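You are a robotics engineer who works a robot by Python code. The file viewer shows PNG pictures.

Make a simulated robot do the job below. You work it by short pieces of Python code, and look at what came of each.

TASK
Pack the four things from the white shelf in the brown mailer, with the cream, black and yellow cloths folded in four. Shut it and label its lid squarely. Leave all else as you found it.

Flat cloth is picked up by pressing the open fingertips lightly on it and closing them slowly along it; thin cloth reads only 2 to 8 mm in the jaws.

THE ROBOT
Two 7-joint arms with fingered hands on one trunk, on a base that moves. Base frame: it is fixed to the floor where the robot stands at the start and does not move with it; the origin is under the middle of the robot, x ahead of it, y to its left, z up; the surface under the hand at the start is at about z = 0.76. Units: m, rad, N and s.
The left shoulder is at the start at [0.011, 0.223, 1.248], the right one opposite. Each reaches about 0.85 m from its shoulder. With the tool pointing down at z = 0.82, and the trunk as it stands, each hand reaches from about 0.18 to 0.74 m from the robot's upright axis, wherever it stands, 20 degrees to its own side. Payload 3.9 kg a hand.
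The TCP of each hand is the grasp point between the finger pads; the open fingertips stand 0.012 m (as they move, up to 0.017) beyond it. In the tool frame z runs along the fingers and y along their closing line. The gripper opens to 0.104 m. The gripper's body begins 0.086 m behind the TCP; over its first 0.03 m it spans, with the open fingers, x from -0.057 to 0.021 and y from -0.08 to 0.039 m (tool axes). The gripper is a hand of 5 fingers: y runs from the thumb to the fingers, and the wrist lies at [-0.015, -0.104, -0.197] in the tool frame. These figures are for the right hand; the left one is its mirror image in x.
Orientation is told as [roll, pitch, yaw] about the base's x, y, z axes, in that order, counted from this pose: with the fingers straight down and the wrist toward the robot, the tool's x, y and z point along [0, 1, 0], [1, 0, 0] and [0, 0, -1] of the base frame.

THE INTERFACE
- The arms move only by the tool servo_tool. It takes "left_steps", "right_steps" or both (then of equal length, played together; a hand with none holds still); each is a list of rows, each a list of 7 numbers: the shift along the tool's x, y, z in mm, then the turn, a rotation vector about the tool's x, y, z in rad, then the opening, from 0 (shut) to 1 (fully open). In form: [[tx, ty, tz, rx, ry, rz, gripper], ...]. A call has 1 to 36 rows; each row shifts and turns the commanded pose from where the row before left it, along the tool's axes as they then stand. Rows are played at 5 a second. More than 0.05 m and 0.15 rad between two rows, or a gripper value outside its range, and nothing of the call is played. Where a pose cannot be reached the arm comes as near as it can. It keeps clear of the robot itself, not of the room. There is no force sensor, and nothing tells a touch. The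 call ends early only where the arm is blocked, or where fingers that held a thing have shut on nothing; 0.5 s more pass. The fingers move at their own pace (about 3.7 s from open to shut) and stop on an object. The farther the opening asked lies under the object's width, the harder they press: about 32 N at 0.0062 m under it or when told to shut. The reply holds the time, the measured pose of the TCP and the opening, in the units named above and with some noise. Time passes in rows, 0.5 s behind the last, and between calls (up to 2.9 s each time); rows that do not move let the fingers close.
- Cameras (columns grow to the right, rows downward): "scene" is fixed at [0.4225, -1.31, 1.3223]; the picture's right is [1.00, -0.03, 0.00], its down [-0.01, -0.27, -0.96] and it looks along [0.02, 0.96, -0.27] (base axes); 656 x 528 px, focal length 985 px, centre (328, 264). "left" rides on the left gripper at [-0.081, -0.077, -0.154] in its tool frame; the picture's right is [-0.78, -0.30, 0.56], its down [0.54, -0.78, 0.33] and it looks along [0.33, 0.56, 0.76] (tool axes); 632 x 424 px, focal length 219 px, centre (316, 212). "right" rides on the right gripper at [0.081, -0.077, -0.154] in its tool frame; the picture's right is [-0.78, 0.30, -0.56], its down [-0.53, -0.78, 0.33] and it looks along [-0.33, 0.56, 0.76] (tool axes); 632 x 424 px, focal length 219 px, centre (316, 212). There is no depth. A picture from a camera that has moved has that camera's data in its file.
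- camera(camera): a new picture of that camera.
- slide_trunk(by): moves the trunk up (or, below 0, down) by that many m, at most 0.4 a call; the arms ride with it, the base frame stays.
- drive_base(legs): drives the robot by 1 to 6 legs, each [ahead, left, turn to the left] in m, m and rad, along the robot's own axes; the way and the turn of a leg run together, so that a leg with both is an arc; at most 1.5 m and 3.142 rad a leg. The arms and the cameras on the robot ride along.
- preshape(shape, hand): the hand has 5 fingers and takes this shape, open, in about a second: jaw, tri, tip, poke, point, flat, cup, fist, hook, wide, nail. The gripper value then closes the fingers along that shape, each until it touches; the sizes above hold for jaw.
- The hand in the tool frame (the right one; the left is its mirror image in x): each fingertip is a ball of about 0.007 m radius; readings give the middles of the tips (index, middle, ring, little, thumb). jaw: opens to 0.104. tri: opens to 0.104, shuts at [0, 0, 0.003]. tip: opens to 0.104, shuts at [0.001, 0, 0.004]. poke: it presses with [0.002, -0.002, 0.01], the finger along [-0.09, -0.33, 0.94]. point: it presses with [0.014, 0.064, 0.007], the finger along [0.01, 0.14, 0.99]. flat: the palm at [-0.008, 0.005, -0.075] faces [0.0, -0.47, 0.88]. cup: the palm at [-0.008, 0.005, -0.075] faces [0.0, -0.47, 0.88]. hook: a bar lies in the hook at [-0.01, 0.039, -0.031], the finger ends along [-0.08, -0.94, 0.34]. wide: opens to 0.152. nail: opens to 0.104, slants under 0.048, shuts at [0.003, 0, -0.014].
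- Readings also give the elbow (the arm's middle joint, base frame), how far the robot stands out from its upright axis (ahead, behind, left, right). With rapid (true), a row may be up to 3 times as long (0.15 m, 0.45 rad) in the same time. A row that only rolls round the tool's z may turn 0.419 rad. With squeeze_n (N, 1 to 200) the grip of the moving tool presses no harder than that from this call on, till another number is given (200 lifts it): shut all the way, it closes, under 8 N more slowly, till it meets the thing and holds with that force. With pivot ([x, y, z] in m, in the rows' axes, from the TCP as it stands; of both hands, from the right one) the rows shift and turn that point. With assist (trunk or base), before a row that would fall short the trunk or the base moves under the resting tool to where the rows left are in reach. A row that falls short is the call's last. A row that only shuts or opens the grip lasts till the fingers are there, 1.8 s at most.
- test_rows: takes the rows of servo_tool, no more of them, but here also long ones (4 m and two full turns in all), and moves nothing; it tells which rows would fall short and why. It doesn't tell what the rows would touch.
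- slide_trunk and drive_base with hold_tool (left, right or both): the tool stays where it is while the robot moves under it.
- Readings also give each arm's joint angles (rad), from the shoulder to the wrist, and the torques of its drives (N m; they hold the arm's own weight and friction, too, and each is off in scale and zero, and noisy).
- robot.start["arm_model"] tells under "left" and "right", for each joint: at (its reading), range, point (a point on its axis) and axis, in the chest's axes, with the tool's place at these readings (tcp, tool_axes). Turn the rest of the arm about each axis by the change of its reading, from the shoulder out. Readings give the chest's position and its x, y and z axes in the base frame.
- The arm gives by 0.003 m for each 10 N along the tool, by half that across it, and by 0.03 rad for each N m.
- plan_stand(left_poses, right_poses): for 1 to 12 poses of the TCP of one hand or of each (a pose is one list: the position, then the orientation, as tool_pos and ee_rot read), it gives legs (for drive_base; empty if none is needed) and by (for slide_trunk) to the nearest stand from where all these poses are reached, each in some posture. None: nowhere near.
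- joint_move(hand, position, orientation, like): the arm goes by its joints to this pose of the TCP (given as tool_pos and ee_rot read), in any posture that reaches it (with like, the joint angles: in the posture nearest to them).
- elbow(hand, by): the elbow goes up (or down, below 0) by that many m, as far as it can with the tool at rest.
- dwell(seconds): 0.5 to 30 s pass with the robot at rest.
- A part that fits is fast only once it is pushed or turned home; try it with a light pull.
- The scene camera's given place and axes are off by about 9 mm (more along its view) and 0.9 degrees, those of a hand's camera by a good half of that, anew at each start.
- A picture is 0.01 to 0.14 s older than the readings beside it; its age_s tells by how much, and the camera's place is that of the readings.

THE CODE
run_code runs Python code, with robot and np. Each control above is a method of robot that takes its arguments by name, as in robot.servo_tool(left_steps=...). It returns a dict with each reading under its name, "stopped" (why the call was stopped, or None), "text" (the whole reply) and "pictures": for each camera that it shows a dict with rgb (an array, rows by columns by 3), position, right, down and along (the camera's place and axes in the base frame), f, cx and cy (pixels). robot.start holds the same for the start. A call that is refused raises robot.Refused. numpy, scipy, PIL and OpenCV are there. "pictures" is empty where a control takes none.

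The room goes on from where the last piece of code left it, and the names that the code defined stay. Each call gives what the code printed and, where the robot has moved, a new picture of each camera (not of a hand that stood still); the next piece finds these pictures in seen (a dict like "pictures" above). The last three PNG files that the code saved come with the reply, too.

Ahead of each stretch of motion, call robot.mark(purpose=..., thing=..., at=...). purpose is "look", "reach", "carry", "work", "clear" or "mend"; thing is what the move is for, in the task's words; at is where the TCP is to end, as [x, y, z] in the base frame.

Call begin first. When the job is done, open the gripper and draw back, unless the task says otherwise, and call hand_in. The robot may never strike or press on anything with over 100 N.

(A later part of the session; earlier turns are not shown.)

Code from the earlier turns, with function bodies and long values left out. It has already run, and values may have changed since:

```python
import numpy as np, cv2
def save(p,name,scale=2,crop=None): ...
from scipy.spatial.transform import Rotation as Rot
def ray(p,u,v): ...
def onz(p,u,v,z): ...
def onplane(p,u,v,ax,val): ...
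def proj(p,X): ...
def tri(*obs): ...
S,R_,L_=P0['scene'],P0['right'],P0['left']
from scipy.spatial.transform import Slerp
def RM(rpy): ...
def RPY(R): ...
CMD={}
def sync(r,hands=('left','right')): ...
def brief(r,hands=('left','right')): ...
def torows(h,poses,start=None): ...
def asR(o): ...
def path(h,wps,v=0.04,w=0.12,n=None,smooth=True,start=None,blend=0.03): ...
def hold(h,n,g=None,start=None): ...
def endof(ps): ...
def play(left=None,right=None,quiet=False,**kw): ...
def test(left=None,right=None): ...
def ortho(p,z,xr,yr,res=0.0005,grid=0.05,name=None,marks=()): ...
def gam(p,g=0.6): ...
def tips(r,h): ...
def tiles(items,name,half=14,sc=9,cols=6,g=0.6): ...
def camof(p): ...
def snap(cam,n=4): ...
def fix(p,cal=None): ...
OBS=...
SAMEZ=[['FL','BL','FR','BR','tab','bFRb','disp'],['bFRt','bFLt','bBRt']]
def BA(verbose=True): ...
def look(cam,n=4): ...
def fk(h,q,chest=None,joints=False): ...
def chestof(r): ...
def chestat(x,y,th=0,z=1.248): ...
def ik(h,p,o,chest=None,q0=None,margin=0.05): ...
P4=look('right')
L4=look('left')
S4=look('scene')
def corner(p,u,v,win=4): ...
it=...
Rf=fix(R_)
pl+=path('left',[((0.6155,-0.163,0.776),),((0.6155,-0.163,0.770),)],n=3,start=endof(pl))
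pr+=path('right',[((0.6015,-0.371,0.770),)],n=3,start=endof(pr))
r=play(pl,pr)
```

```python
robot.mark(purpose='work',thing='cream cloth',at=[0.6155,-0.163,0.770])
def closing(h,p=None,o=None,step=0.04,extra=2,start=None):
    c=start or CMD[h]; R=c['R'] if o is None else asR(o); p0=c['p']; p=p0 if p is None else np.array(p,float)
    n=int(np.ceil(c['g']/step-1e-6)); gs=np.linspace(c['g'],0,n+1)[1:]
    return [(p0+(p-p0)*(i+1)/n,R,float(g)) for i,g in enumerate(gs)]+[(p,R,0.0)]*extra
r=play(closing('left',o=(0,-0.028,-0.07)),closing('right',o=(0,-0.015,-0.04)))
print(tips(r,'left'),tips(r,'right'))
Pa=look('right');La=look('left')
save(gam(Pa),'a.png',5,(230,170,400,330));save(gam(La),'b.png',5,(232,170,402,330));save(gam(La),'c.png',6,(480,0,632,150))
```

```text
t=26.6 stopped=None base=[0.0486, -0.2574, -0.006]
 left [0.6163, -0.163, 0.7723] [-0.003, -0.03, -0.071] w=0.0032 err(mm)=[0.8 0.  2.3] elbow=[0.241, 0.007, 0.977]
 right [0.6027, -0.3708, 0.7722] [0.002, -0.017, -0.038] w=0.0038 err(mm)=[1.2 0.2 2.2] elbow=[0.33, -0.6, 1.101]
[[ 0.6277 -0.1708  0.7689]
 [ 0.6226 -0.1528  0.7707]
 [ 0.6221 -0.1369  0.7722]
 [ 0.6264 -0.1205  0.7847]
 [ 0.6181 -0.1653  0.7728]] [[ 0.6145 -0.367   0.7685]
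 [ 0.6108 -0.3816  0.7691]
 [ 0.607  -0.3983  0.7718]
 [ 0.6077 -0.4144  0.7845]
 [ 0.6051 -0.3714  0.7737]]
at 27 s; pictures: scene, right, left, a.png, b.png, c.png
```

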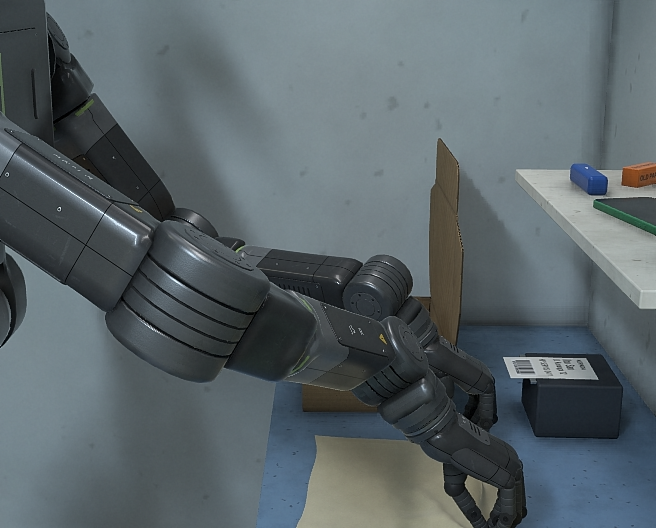

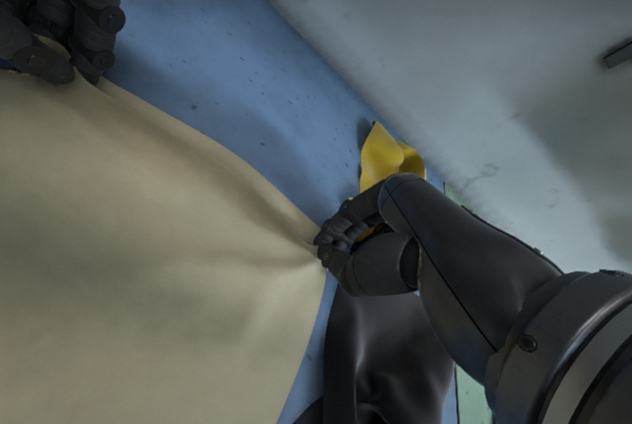

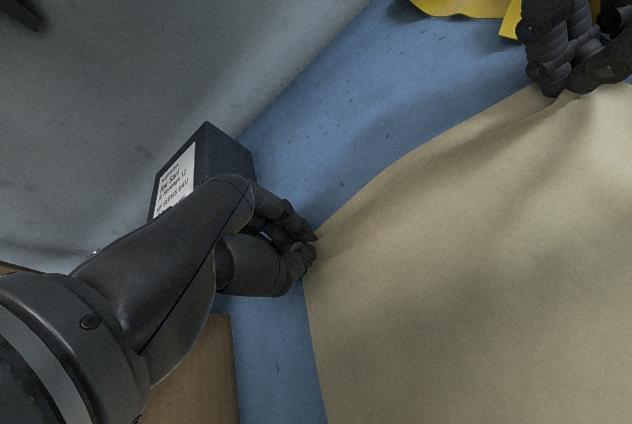

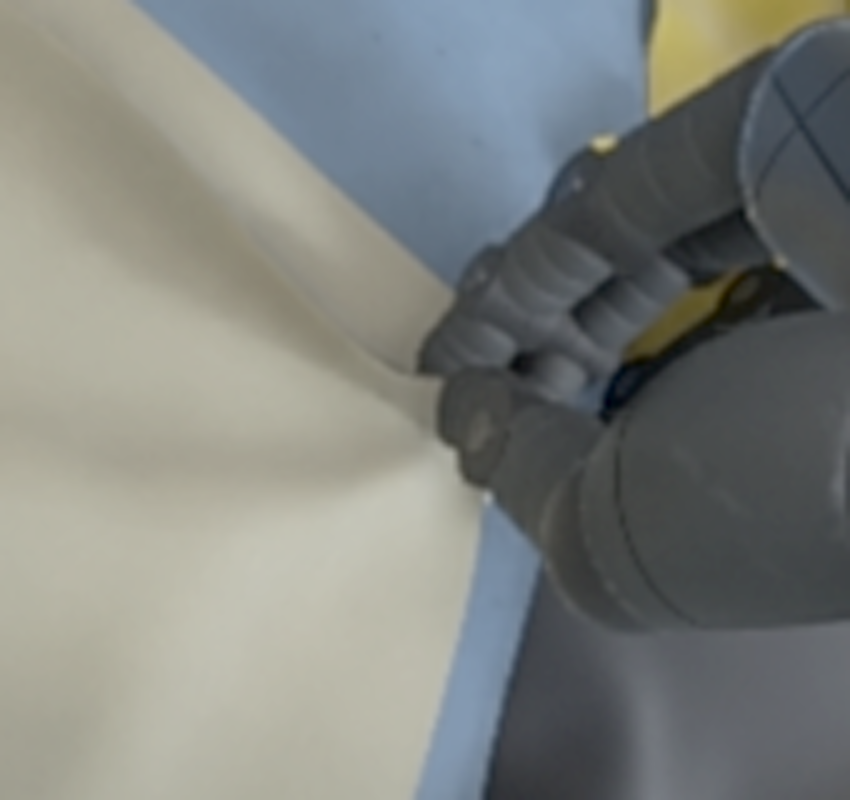

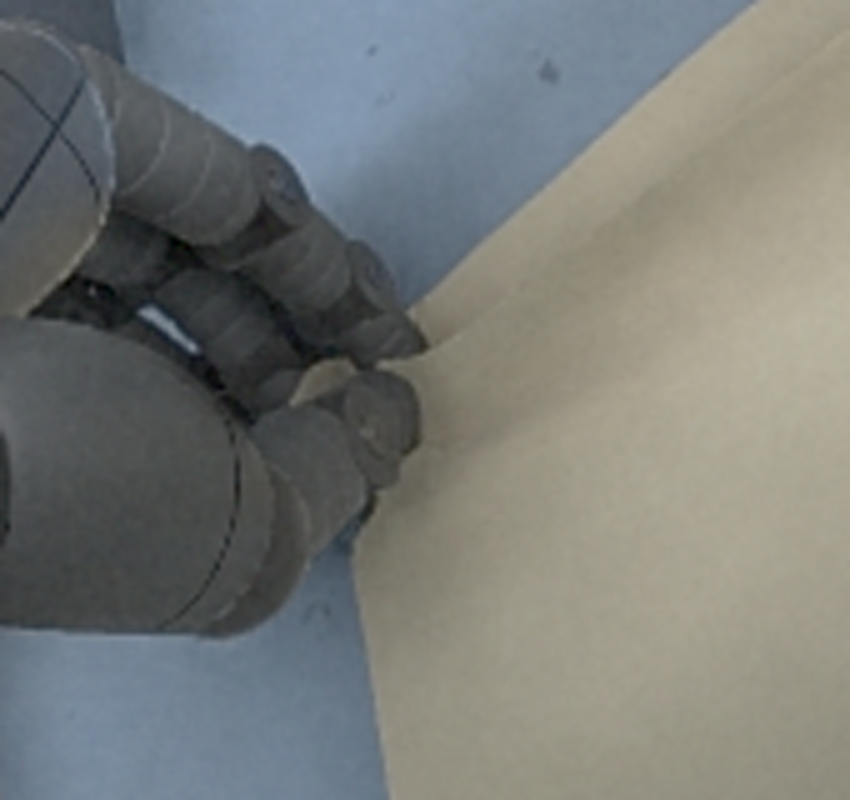

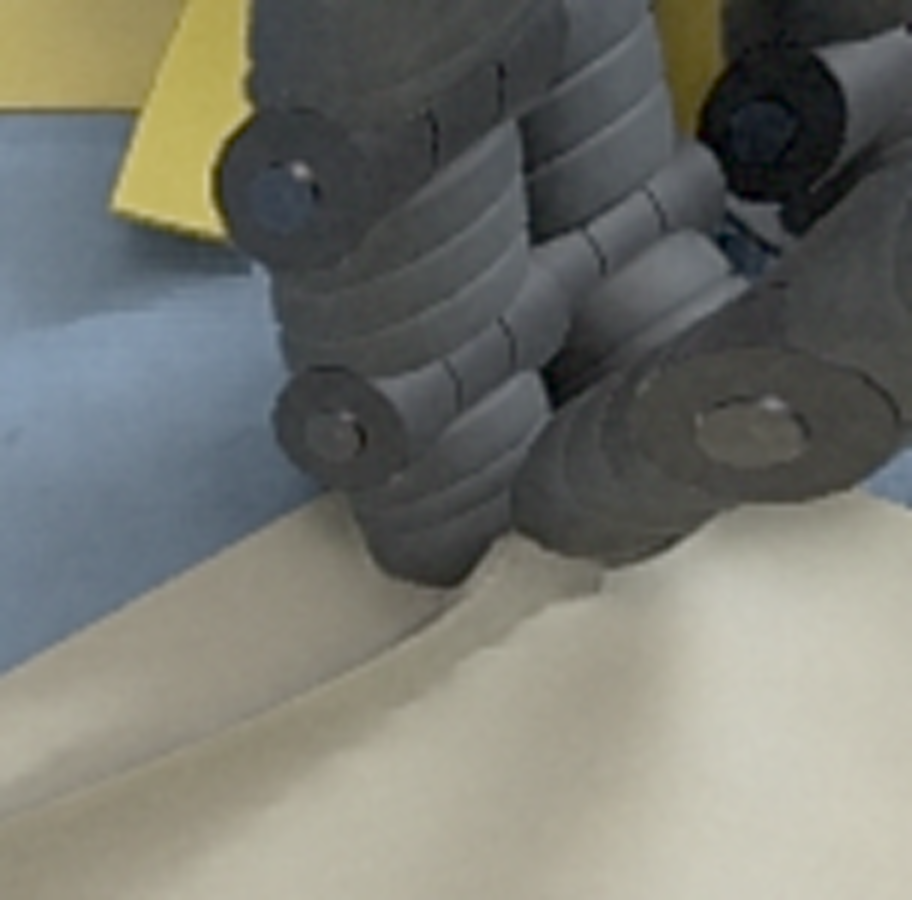

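```python
Sa=look('scene'); uv=corner(Sa,316,435); FLc=onz(Sa,*uv,0.761); print(uv,FLc)
def arc(h,p1,o1,H,n,g=None,start=None,o_mid=None):
    c=start or CMD[h]; p0=c['p']; p1=np.array(p1,float)
    sl=Slerp([0,1],Rot.from_matrix(np.array([c['R'],asR(o1) if o1 is not None else c['R']])))
    out=[]
    k=np.ones(n);k[0]=k[-1]=0.5; ts=np.cumsum(k)/k.sum()
    for t in ts:
        s=0.65*(1-np.cos(np.pi*t))/2+0.35*t
        p=p0+(p1-p0)*s; p=p+np.array([0,0,H*np.sin(np.pi*t)])
        out.append((p,sl(min(t,1)).as_matrix(),c['g'] if g is None else g))
    return out
dy=FLc[1]-(-0.141)
pl=arc('left',(FLc[0]+0.052,-0.163+dy*0.8,0.787),(0,-0.5,-0.07),0.055,14)
pr=arc('right',(FLc[0]+0.038,-0.371+dy*0.8,0.787),(0,-0.5,-0.04),0.055,14)
robot.mark(purpose='work',thing='cream cloth',at=[float(x) for x in pl[-1][0]])
t=robot.test_rows(left_steps=torows('left',pl),right_steps=torows('right',pr)); print(t['text'][:200])
if t['text'].startswith('every'):
    r=play(pl,pr)
    Pa=look('right');La=look('left');Sa=look('scene')
    save(Sa,'a.png',4,(270,380,520,528));save(gam(Pa,0.8),'b.png',2);save(gam(La,0.8),'c.png',2)
```

```text
(314.9071044921875, 434.96783447265625) [ 0.4302 -0.1165  0.761 ]
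every row is in reach
left fingertips at the last pose, as now bent (base frame): [[0.494, -0.15, 0.79], [0.488, -0.131, 0.788], [0.488, -0.116, 0.79], [0.485, -0.1, 0.802], [0.483, -0.145, 0.79]]
rig
t=30.2 stopped=None base=[0.0486, -0.2574, -0.006]
 left [0.4818, -0.1431, 0.7875] [0.004, -0.496, -0.073] w=0.0023 err(mm)=[-0.4  0.3  0.5] elbow=[0.049, 0.057, 0.933]
 right [0.4679, -0.3509, 0.7871] [-0.003, -0.499, -0.033] w=0.0002 err(mm)=[-0.3  0.5  0.1] elbow=[0.269, -0.6319, 1.043]
at 30 s; pictures: scene, right, left, a.png, b.png, c.png
```

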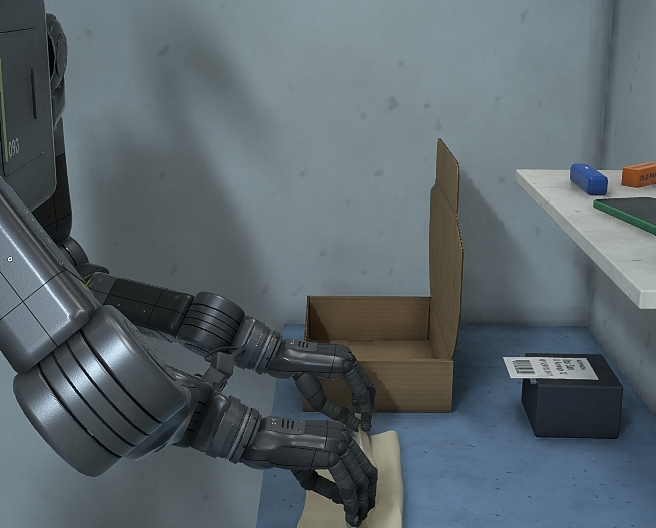

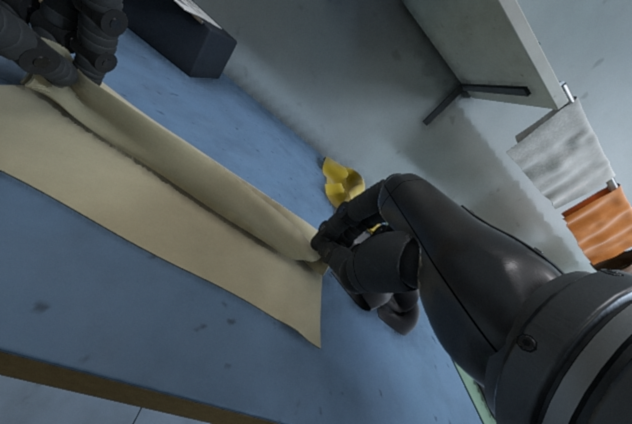

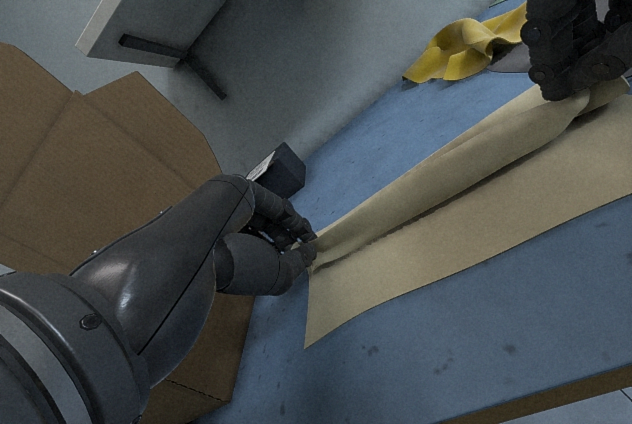

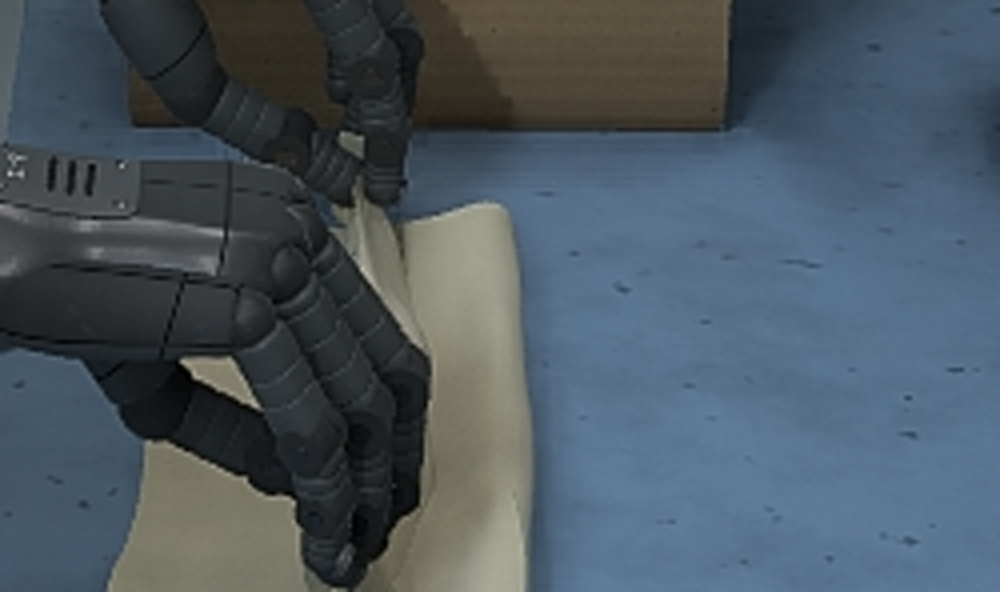

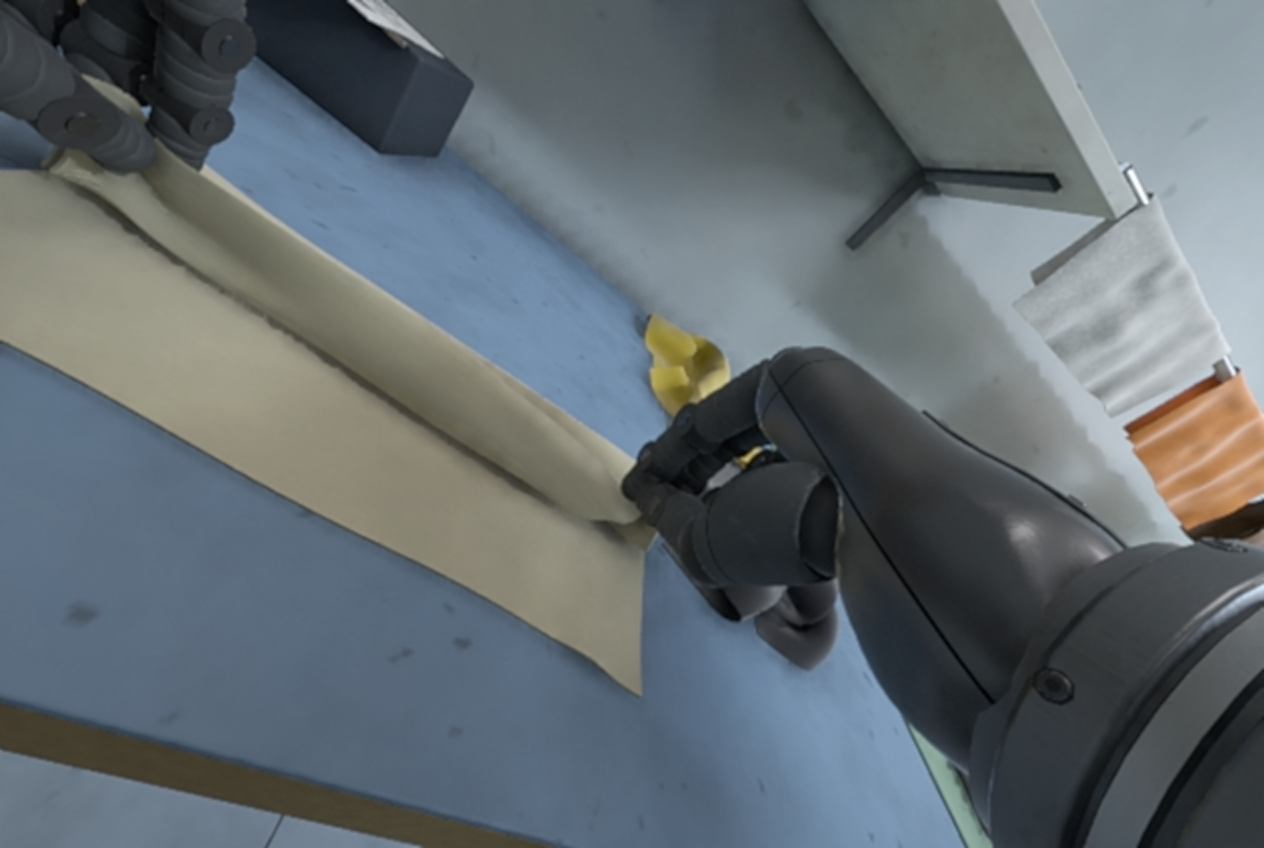

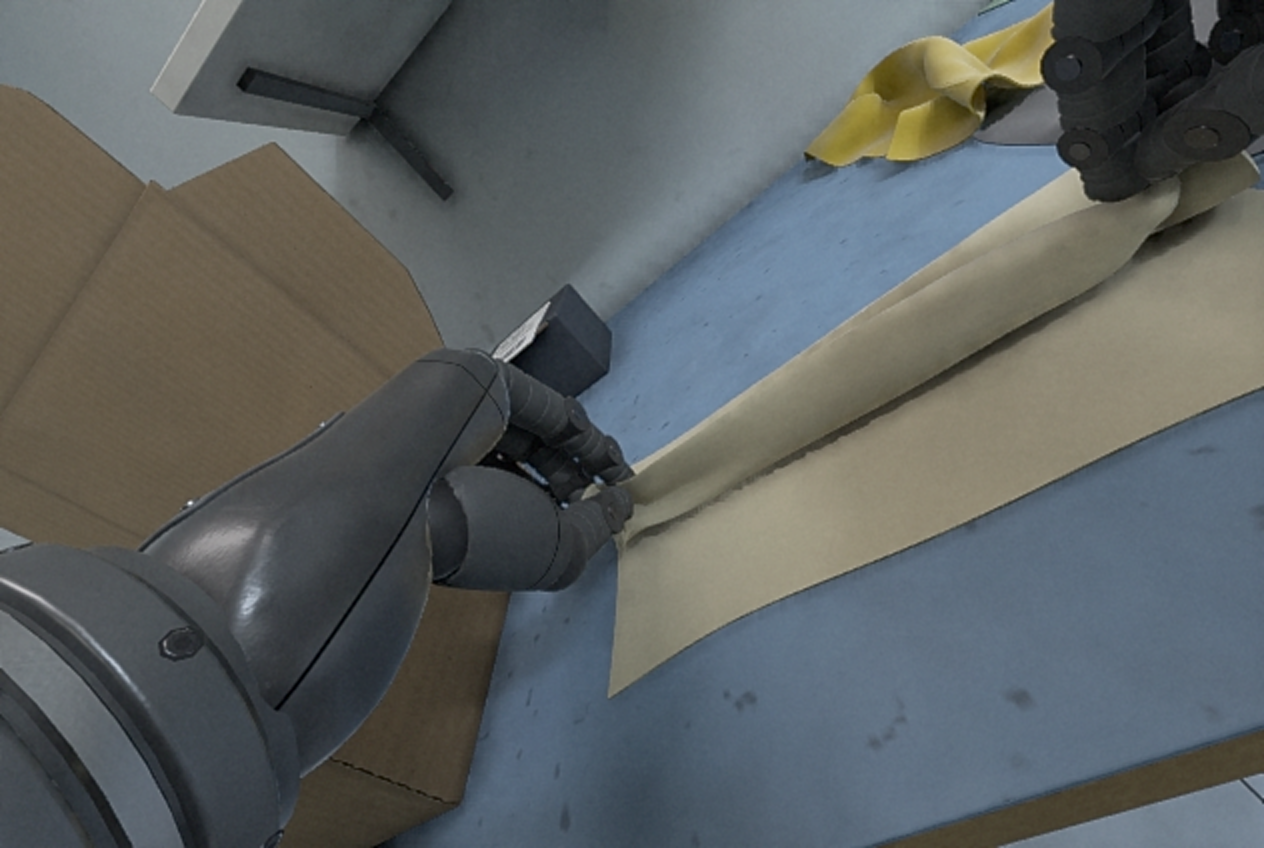

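```python
print('fold',onz(Sa,399,433,0.767),onz(Sa,402,515,0.767),'FR',onz(Pa,320.5,347.5,0.761),'FL',onz(La,305,348,0.761))
robot.mark(purpose='clear',thing='cream cloth',at=[0.485,-0.143,0.785])
d=np.array([0.004,0,-0.002])
pl=path('left',[(CMD['left']['p']+d,None,0.22)],n=4,smooth=False)+[]
pr=path('right',[(CMD['right']['p']+d,None,0.22)],n=4,smooth=False)
r=play(pl,pr)
Pa=look('right');La=look('left');Sa=look('scene')
save(Sa,'a.png',4,(270,380,520,528));save(gam(Pa,0.8),'b.png',2);save(gam(La,0.8),'c.png',2)
```

```text
fold [ 0.5401 -0.1244  0.767 ] [ 0.5243 -0.3338  0.767 ] FR [ 0.4065 -0.3663  0.761 ] FL [ 0.4224 -0.1178  0.761 ]
t=31.6 stopped=None base=[0.0486, -0.2574, -0.006]
 left [0.4855, -0.1425, 0.7852] [0.004, -0.496, -0.073] w=0.0229 err(mm)=[-0.7  0.9  0.2] elbow=[0.052, 0.056, 0.932]
 right [0.4717, -0.3513, 0.7852] [-0.003, -0.499, -0.033] w=0.0218 err(mm)=[-0.5  0.1  0.2] elbow=[0.27, -0.631, 1.043]
at 32 s; pictures: scene, right, left, a.png, b.png, c.png
```

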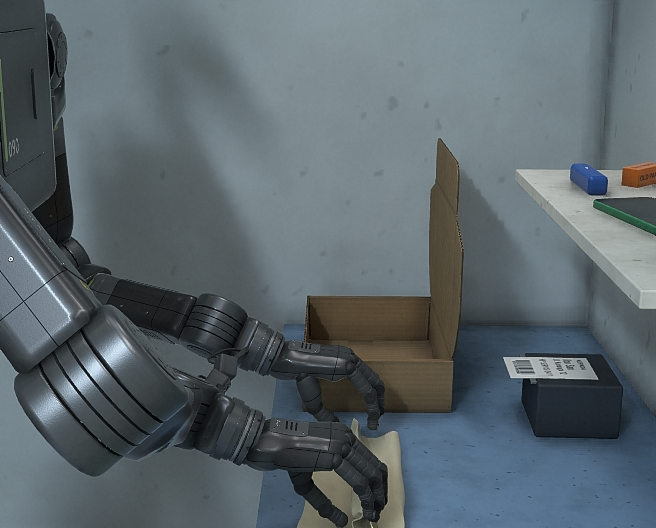

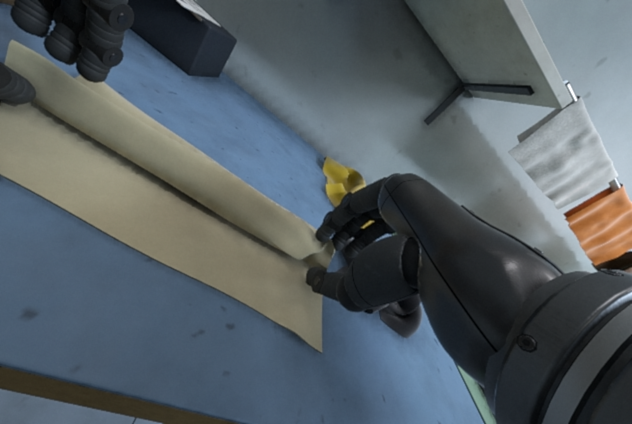

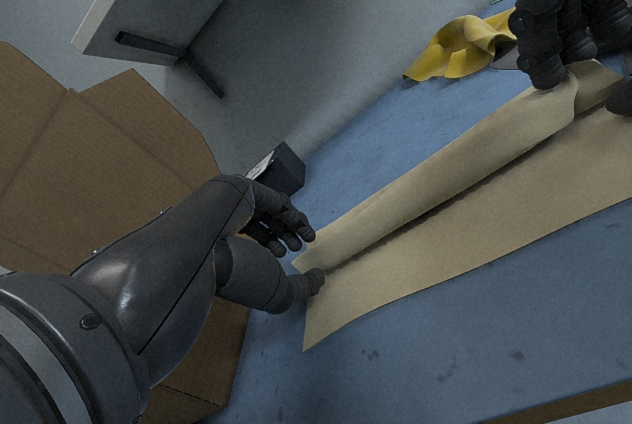

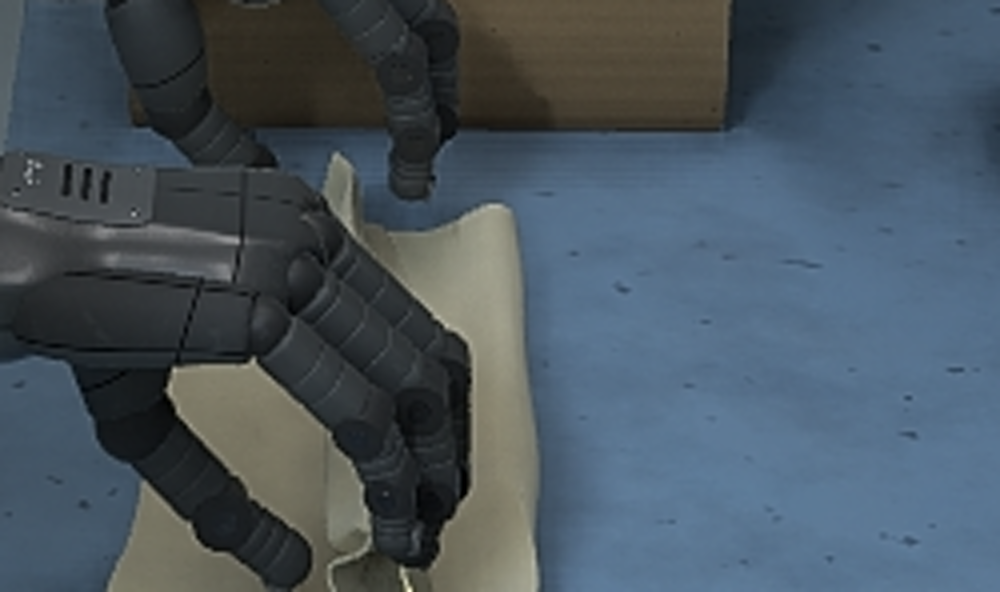

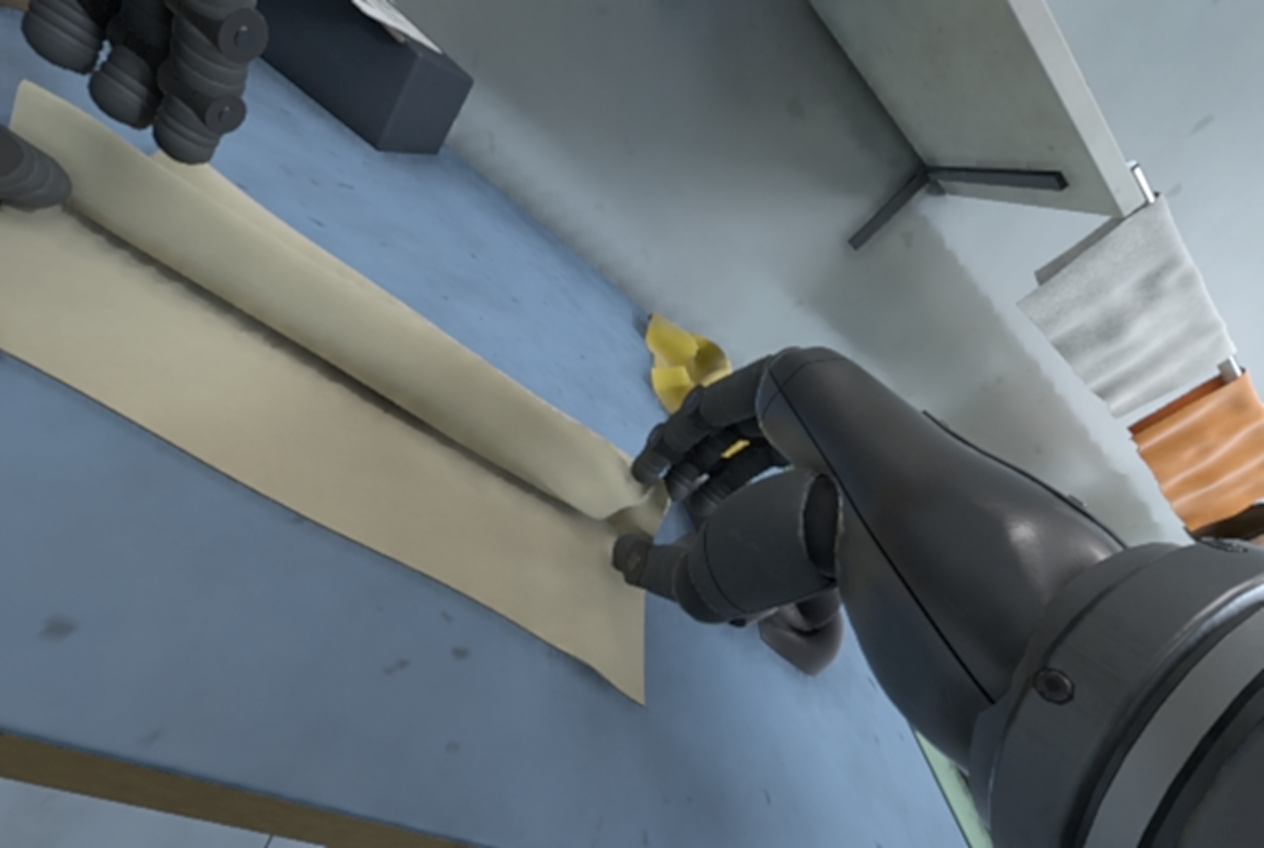

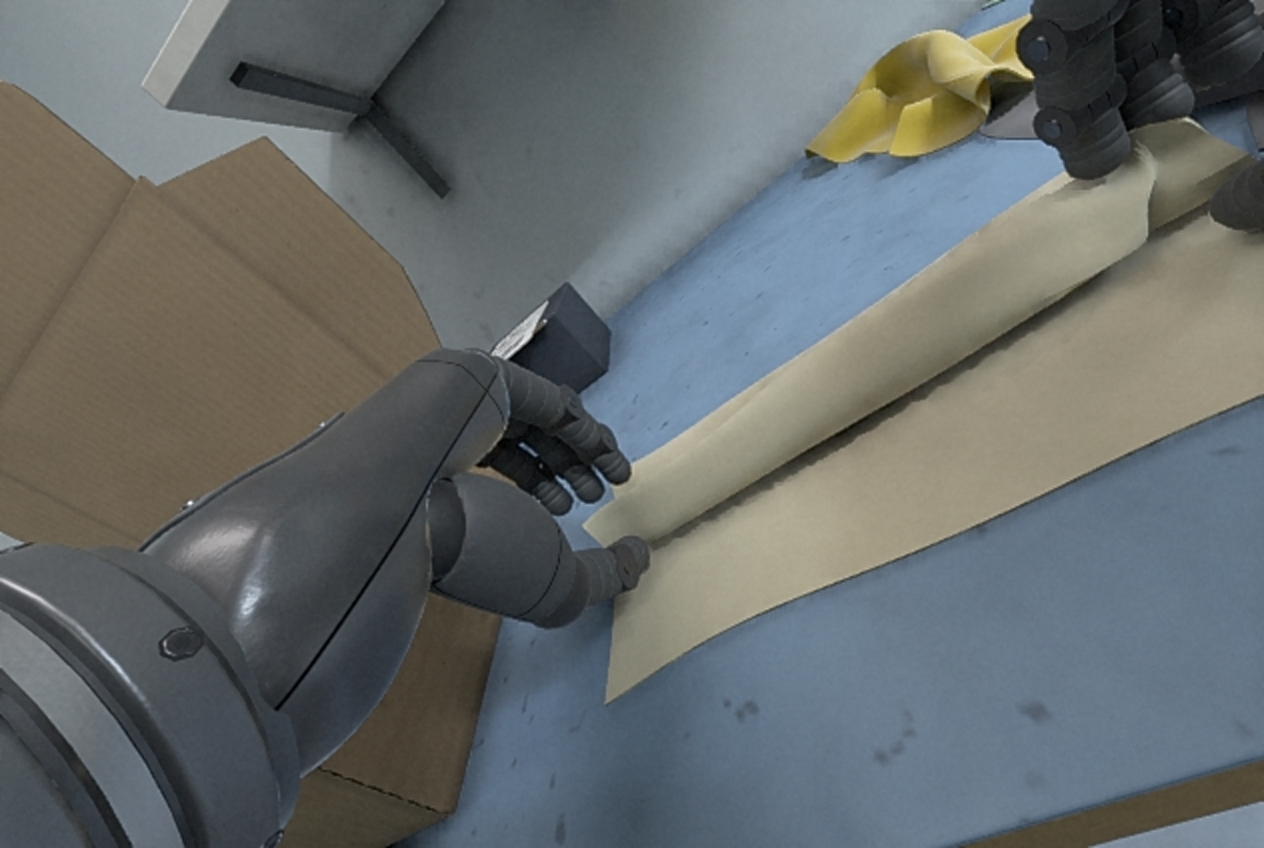

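```python
print(tips(r,'left'),tips(r,'right'))
robot.mark(purpose='work',thing='cream cloth',at=[0.405,-0.14,0.78])
pl=path('left',[((0.482,-0.146,0.781),(0,-0.05,-0.07)),((0.445,-0.143,0.778),(0,0,-0.07)),((0.415,-0.141,0.777),),((0.40,-0.14,0.785),)],v=0.012,n=14,blend=0.008)
pr=path('right',[((0.474,-0.350,0.783),(0,-0.05,-0.04)),((0.432,-0.348,0.778),(0,0,-0.04)),((0.402,-0.346,0.777),),((0.387,-0.345,0.785),)],v=0.012,n=14,blend=0.008)
t=robot.test_rows(left_steps=torows('left',pl),right_steps=torows('right',pr)); print(t['text'][:200])
if t['text'].startswith('every'):
    r=play(pl,pr)
    Pa=look('right');La=look('left');Sa=look('scene')
    save(Sa,'a.png',4,(250,380,500,528));save(gam(Pa,0.8),'b.png',2);save(gam(La,0.8),'c.png',2)
```

```text
[[ 0.5034 -0.1498  0.7906]
 [ 0.5033 -0.1331  0.7906]
 [ 0.5043 -0.1175  0.7947]
 [ 0.5012 -0.1006  0.8061]
 [ 0.4692 -0.1415  0.7729]] [[ 0.4902 -0.3459  0.7903]
 [ 0.49   -0.3626  0.7909]
 [ 0.4872 -0.3788  0.7949]
 [ 0.4824 -0.3942  0.8058]
 [ 0.4555 -0.3503  0.7733]]
every row is in reach
left fingertips at the last pose, as now bent (base frame): [[0.418, -0.147, 0.782], [0.418, -0.13, 0.782], [0.421, -0.114, 0.786], [0.424, -0.098, 0.798], [0.38, -0.138, 0.783]]
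t=34.9 stopped=None base=[0.0486, -0.2574, -0.006]
 left [0.3994, -0.1395, 0.7846] [-0.002, 0.0, -0.07] w=0.0231 err(mm)=[-0.6  0.5 -0.4] elbow=[0.076, 0.087, 0.943]
 right [0.3867, -0.3446, 0.7853] [0.0, 0.0, -0.042] w=0.0218 err(mm)=[-0.3  0.4  0.3] elbow=[0.278, -0.647, 1.065]
at 35 s; pictures: scene, right, left, a.png, b.png, c.png
```

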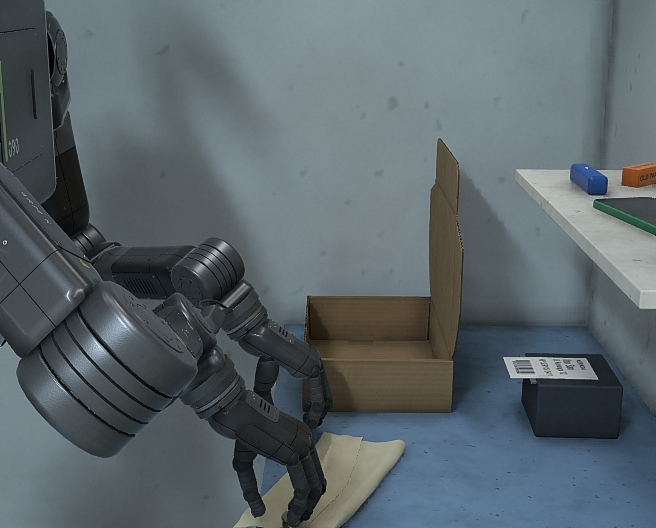

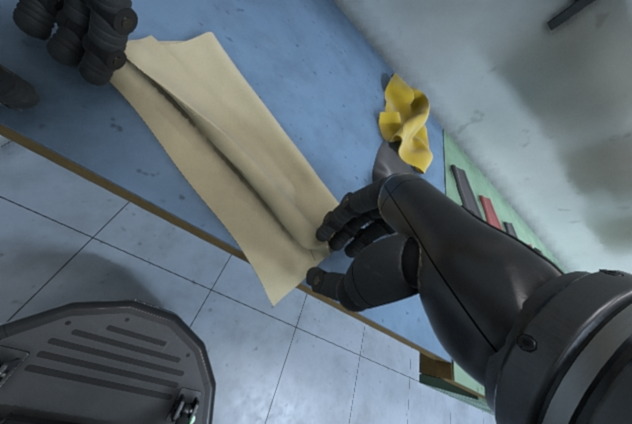

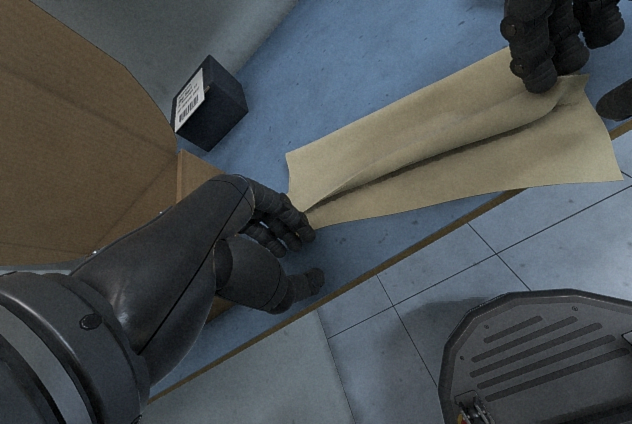

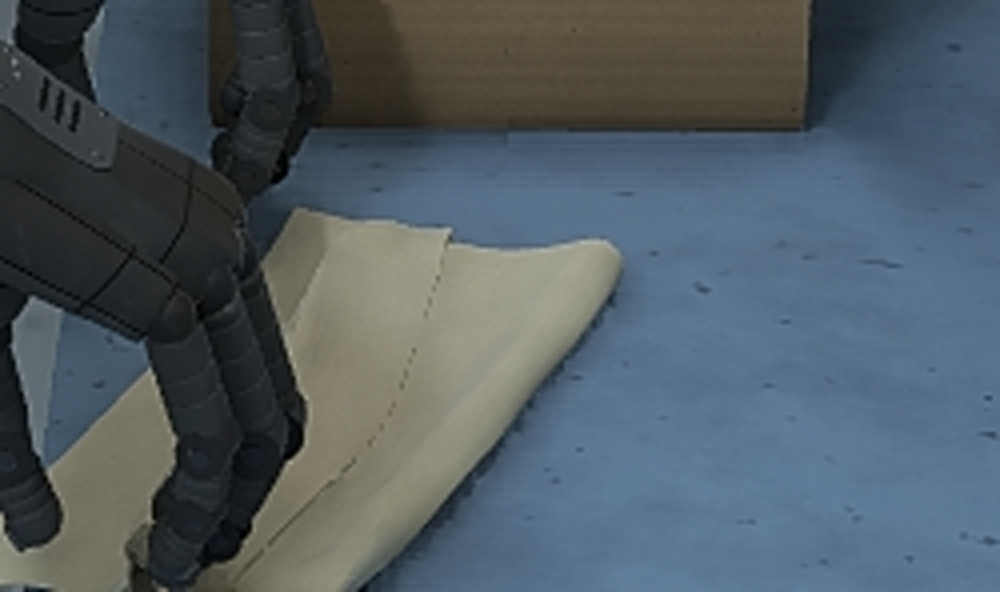

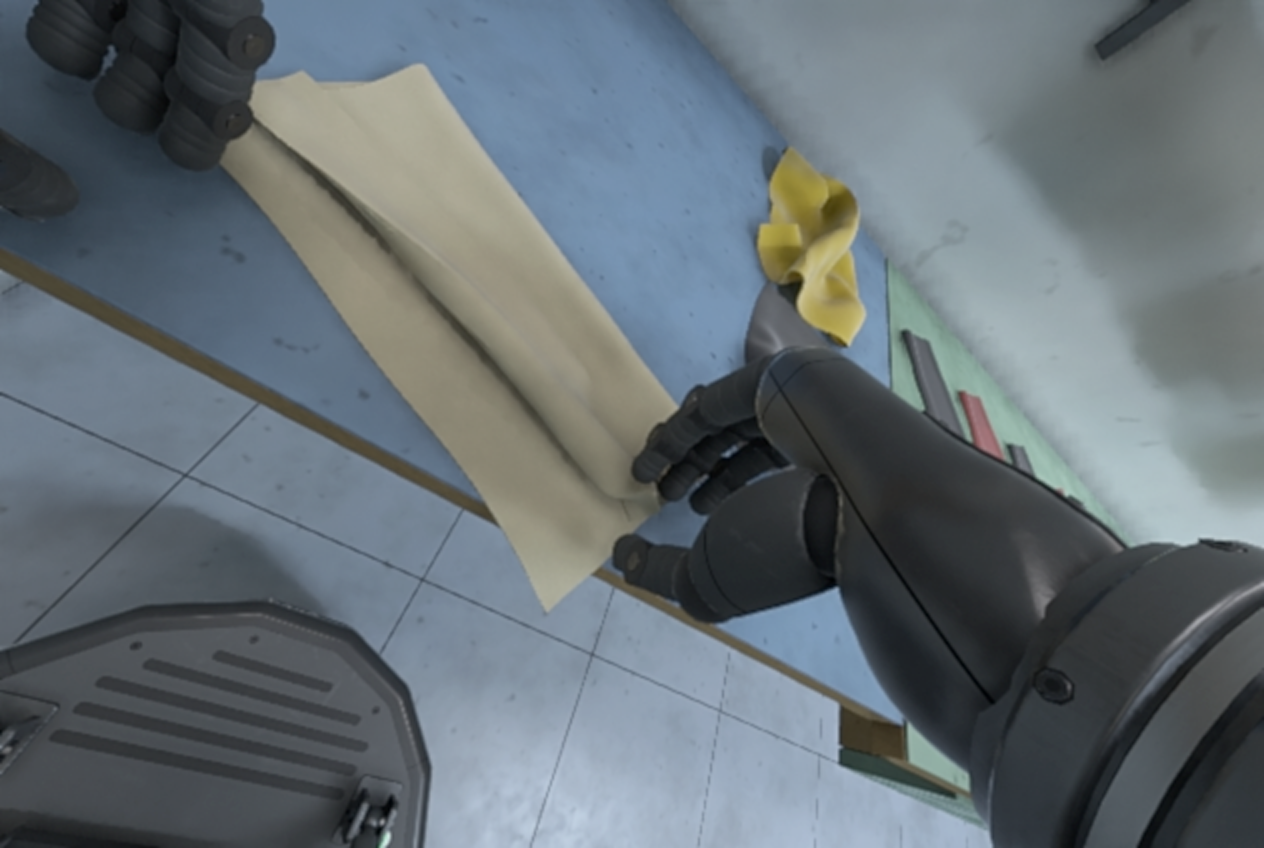

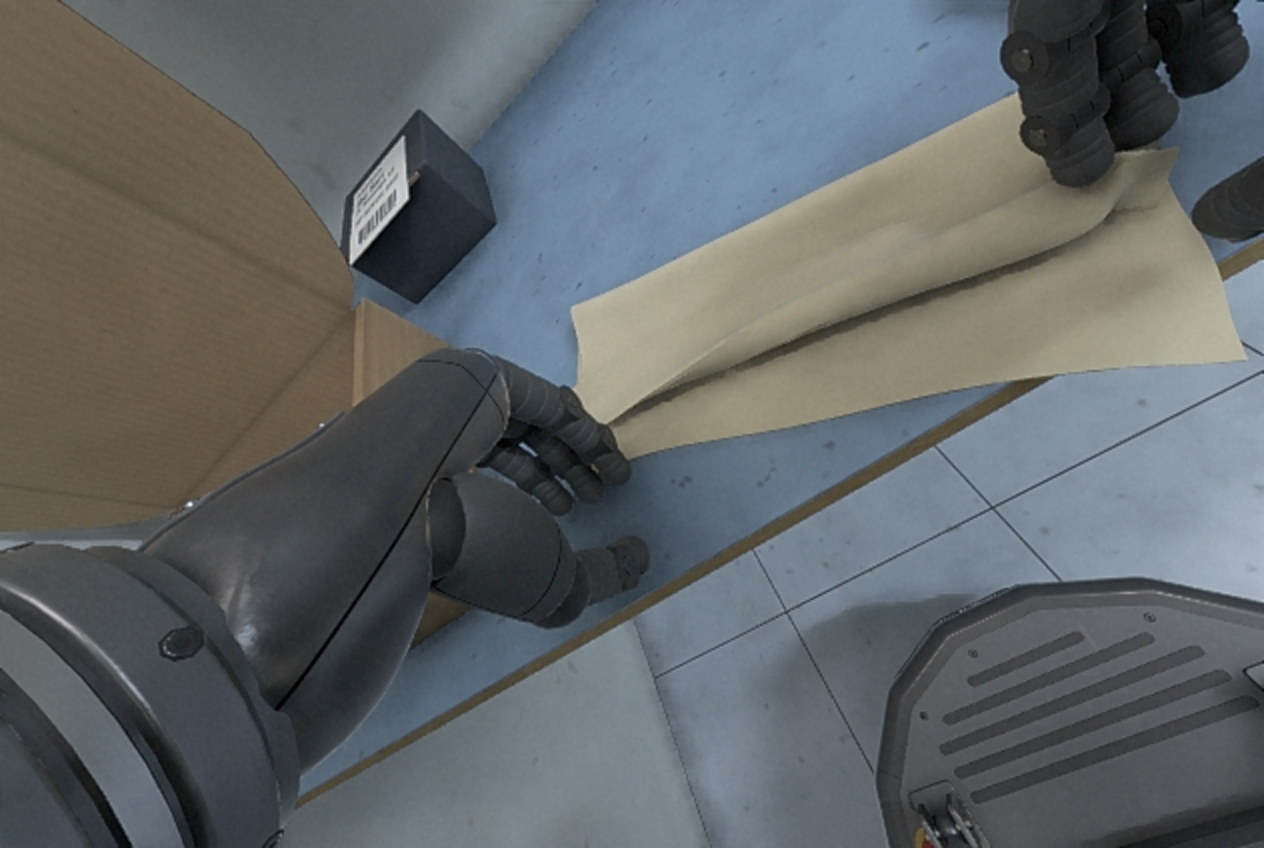

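```python
def enh(p,lo=None,clip=3.0):
    q=dict(p); lab=cv2.cvtColor(p['rgb'],cv2.COLOR_RGB2LAB); lab[...,0]=cv2.createCLAHE(clip,(6,6)).apply(lab[...,0]); q['rgb']=cv2.cvtColor(lab,cv2.COLOR_LAB2RGB); return q
Pa=look('right',8);La=look('left',8);Sa=look('scene',8)
ortho(enh(Pa),0.768,(0.30,0.58),(-0.42,-0.08),0.0003,name='a.png',grid=0.025)
ortho(enh(La),0.768,(0.30,0.58),(-0.42,-0.08),0.0003,name='b.png',grid=0.025)
ortho(enh(Sa),0.768,(0.30,0.58),(-0.42,-0.08),0.0003,name='c.png',grid=0.025)
```

```text
at 35 s; pictures: a.png, b.png, c.png
```

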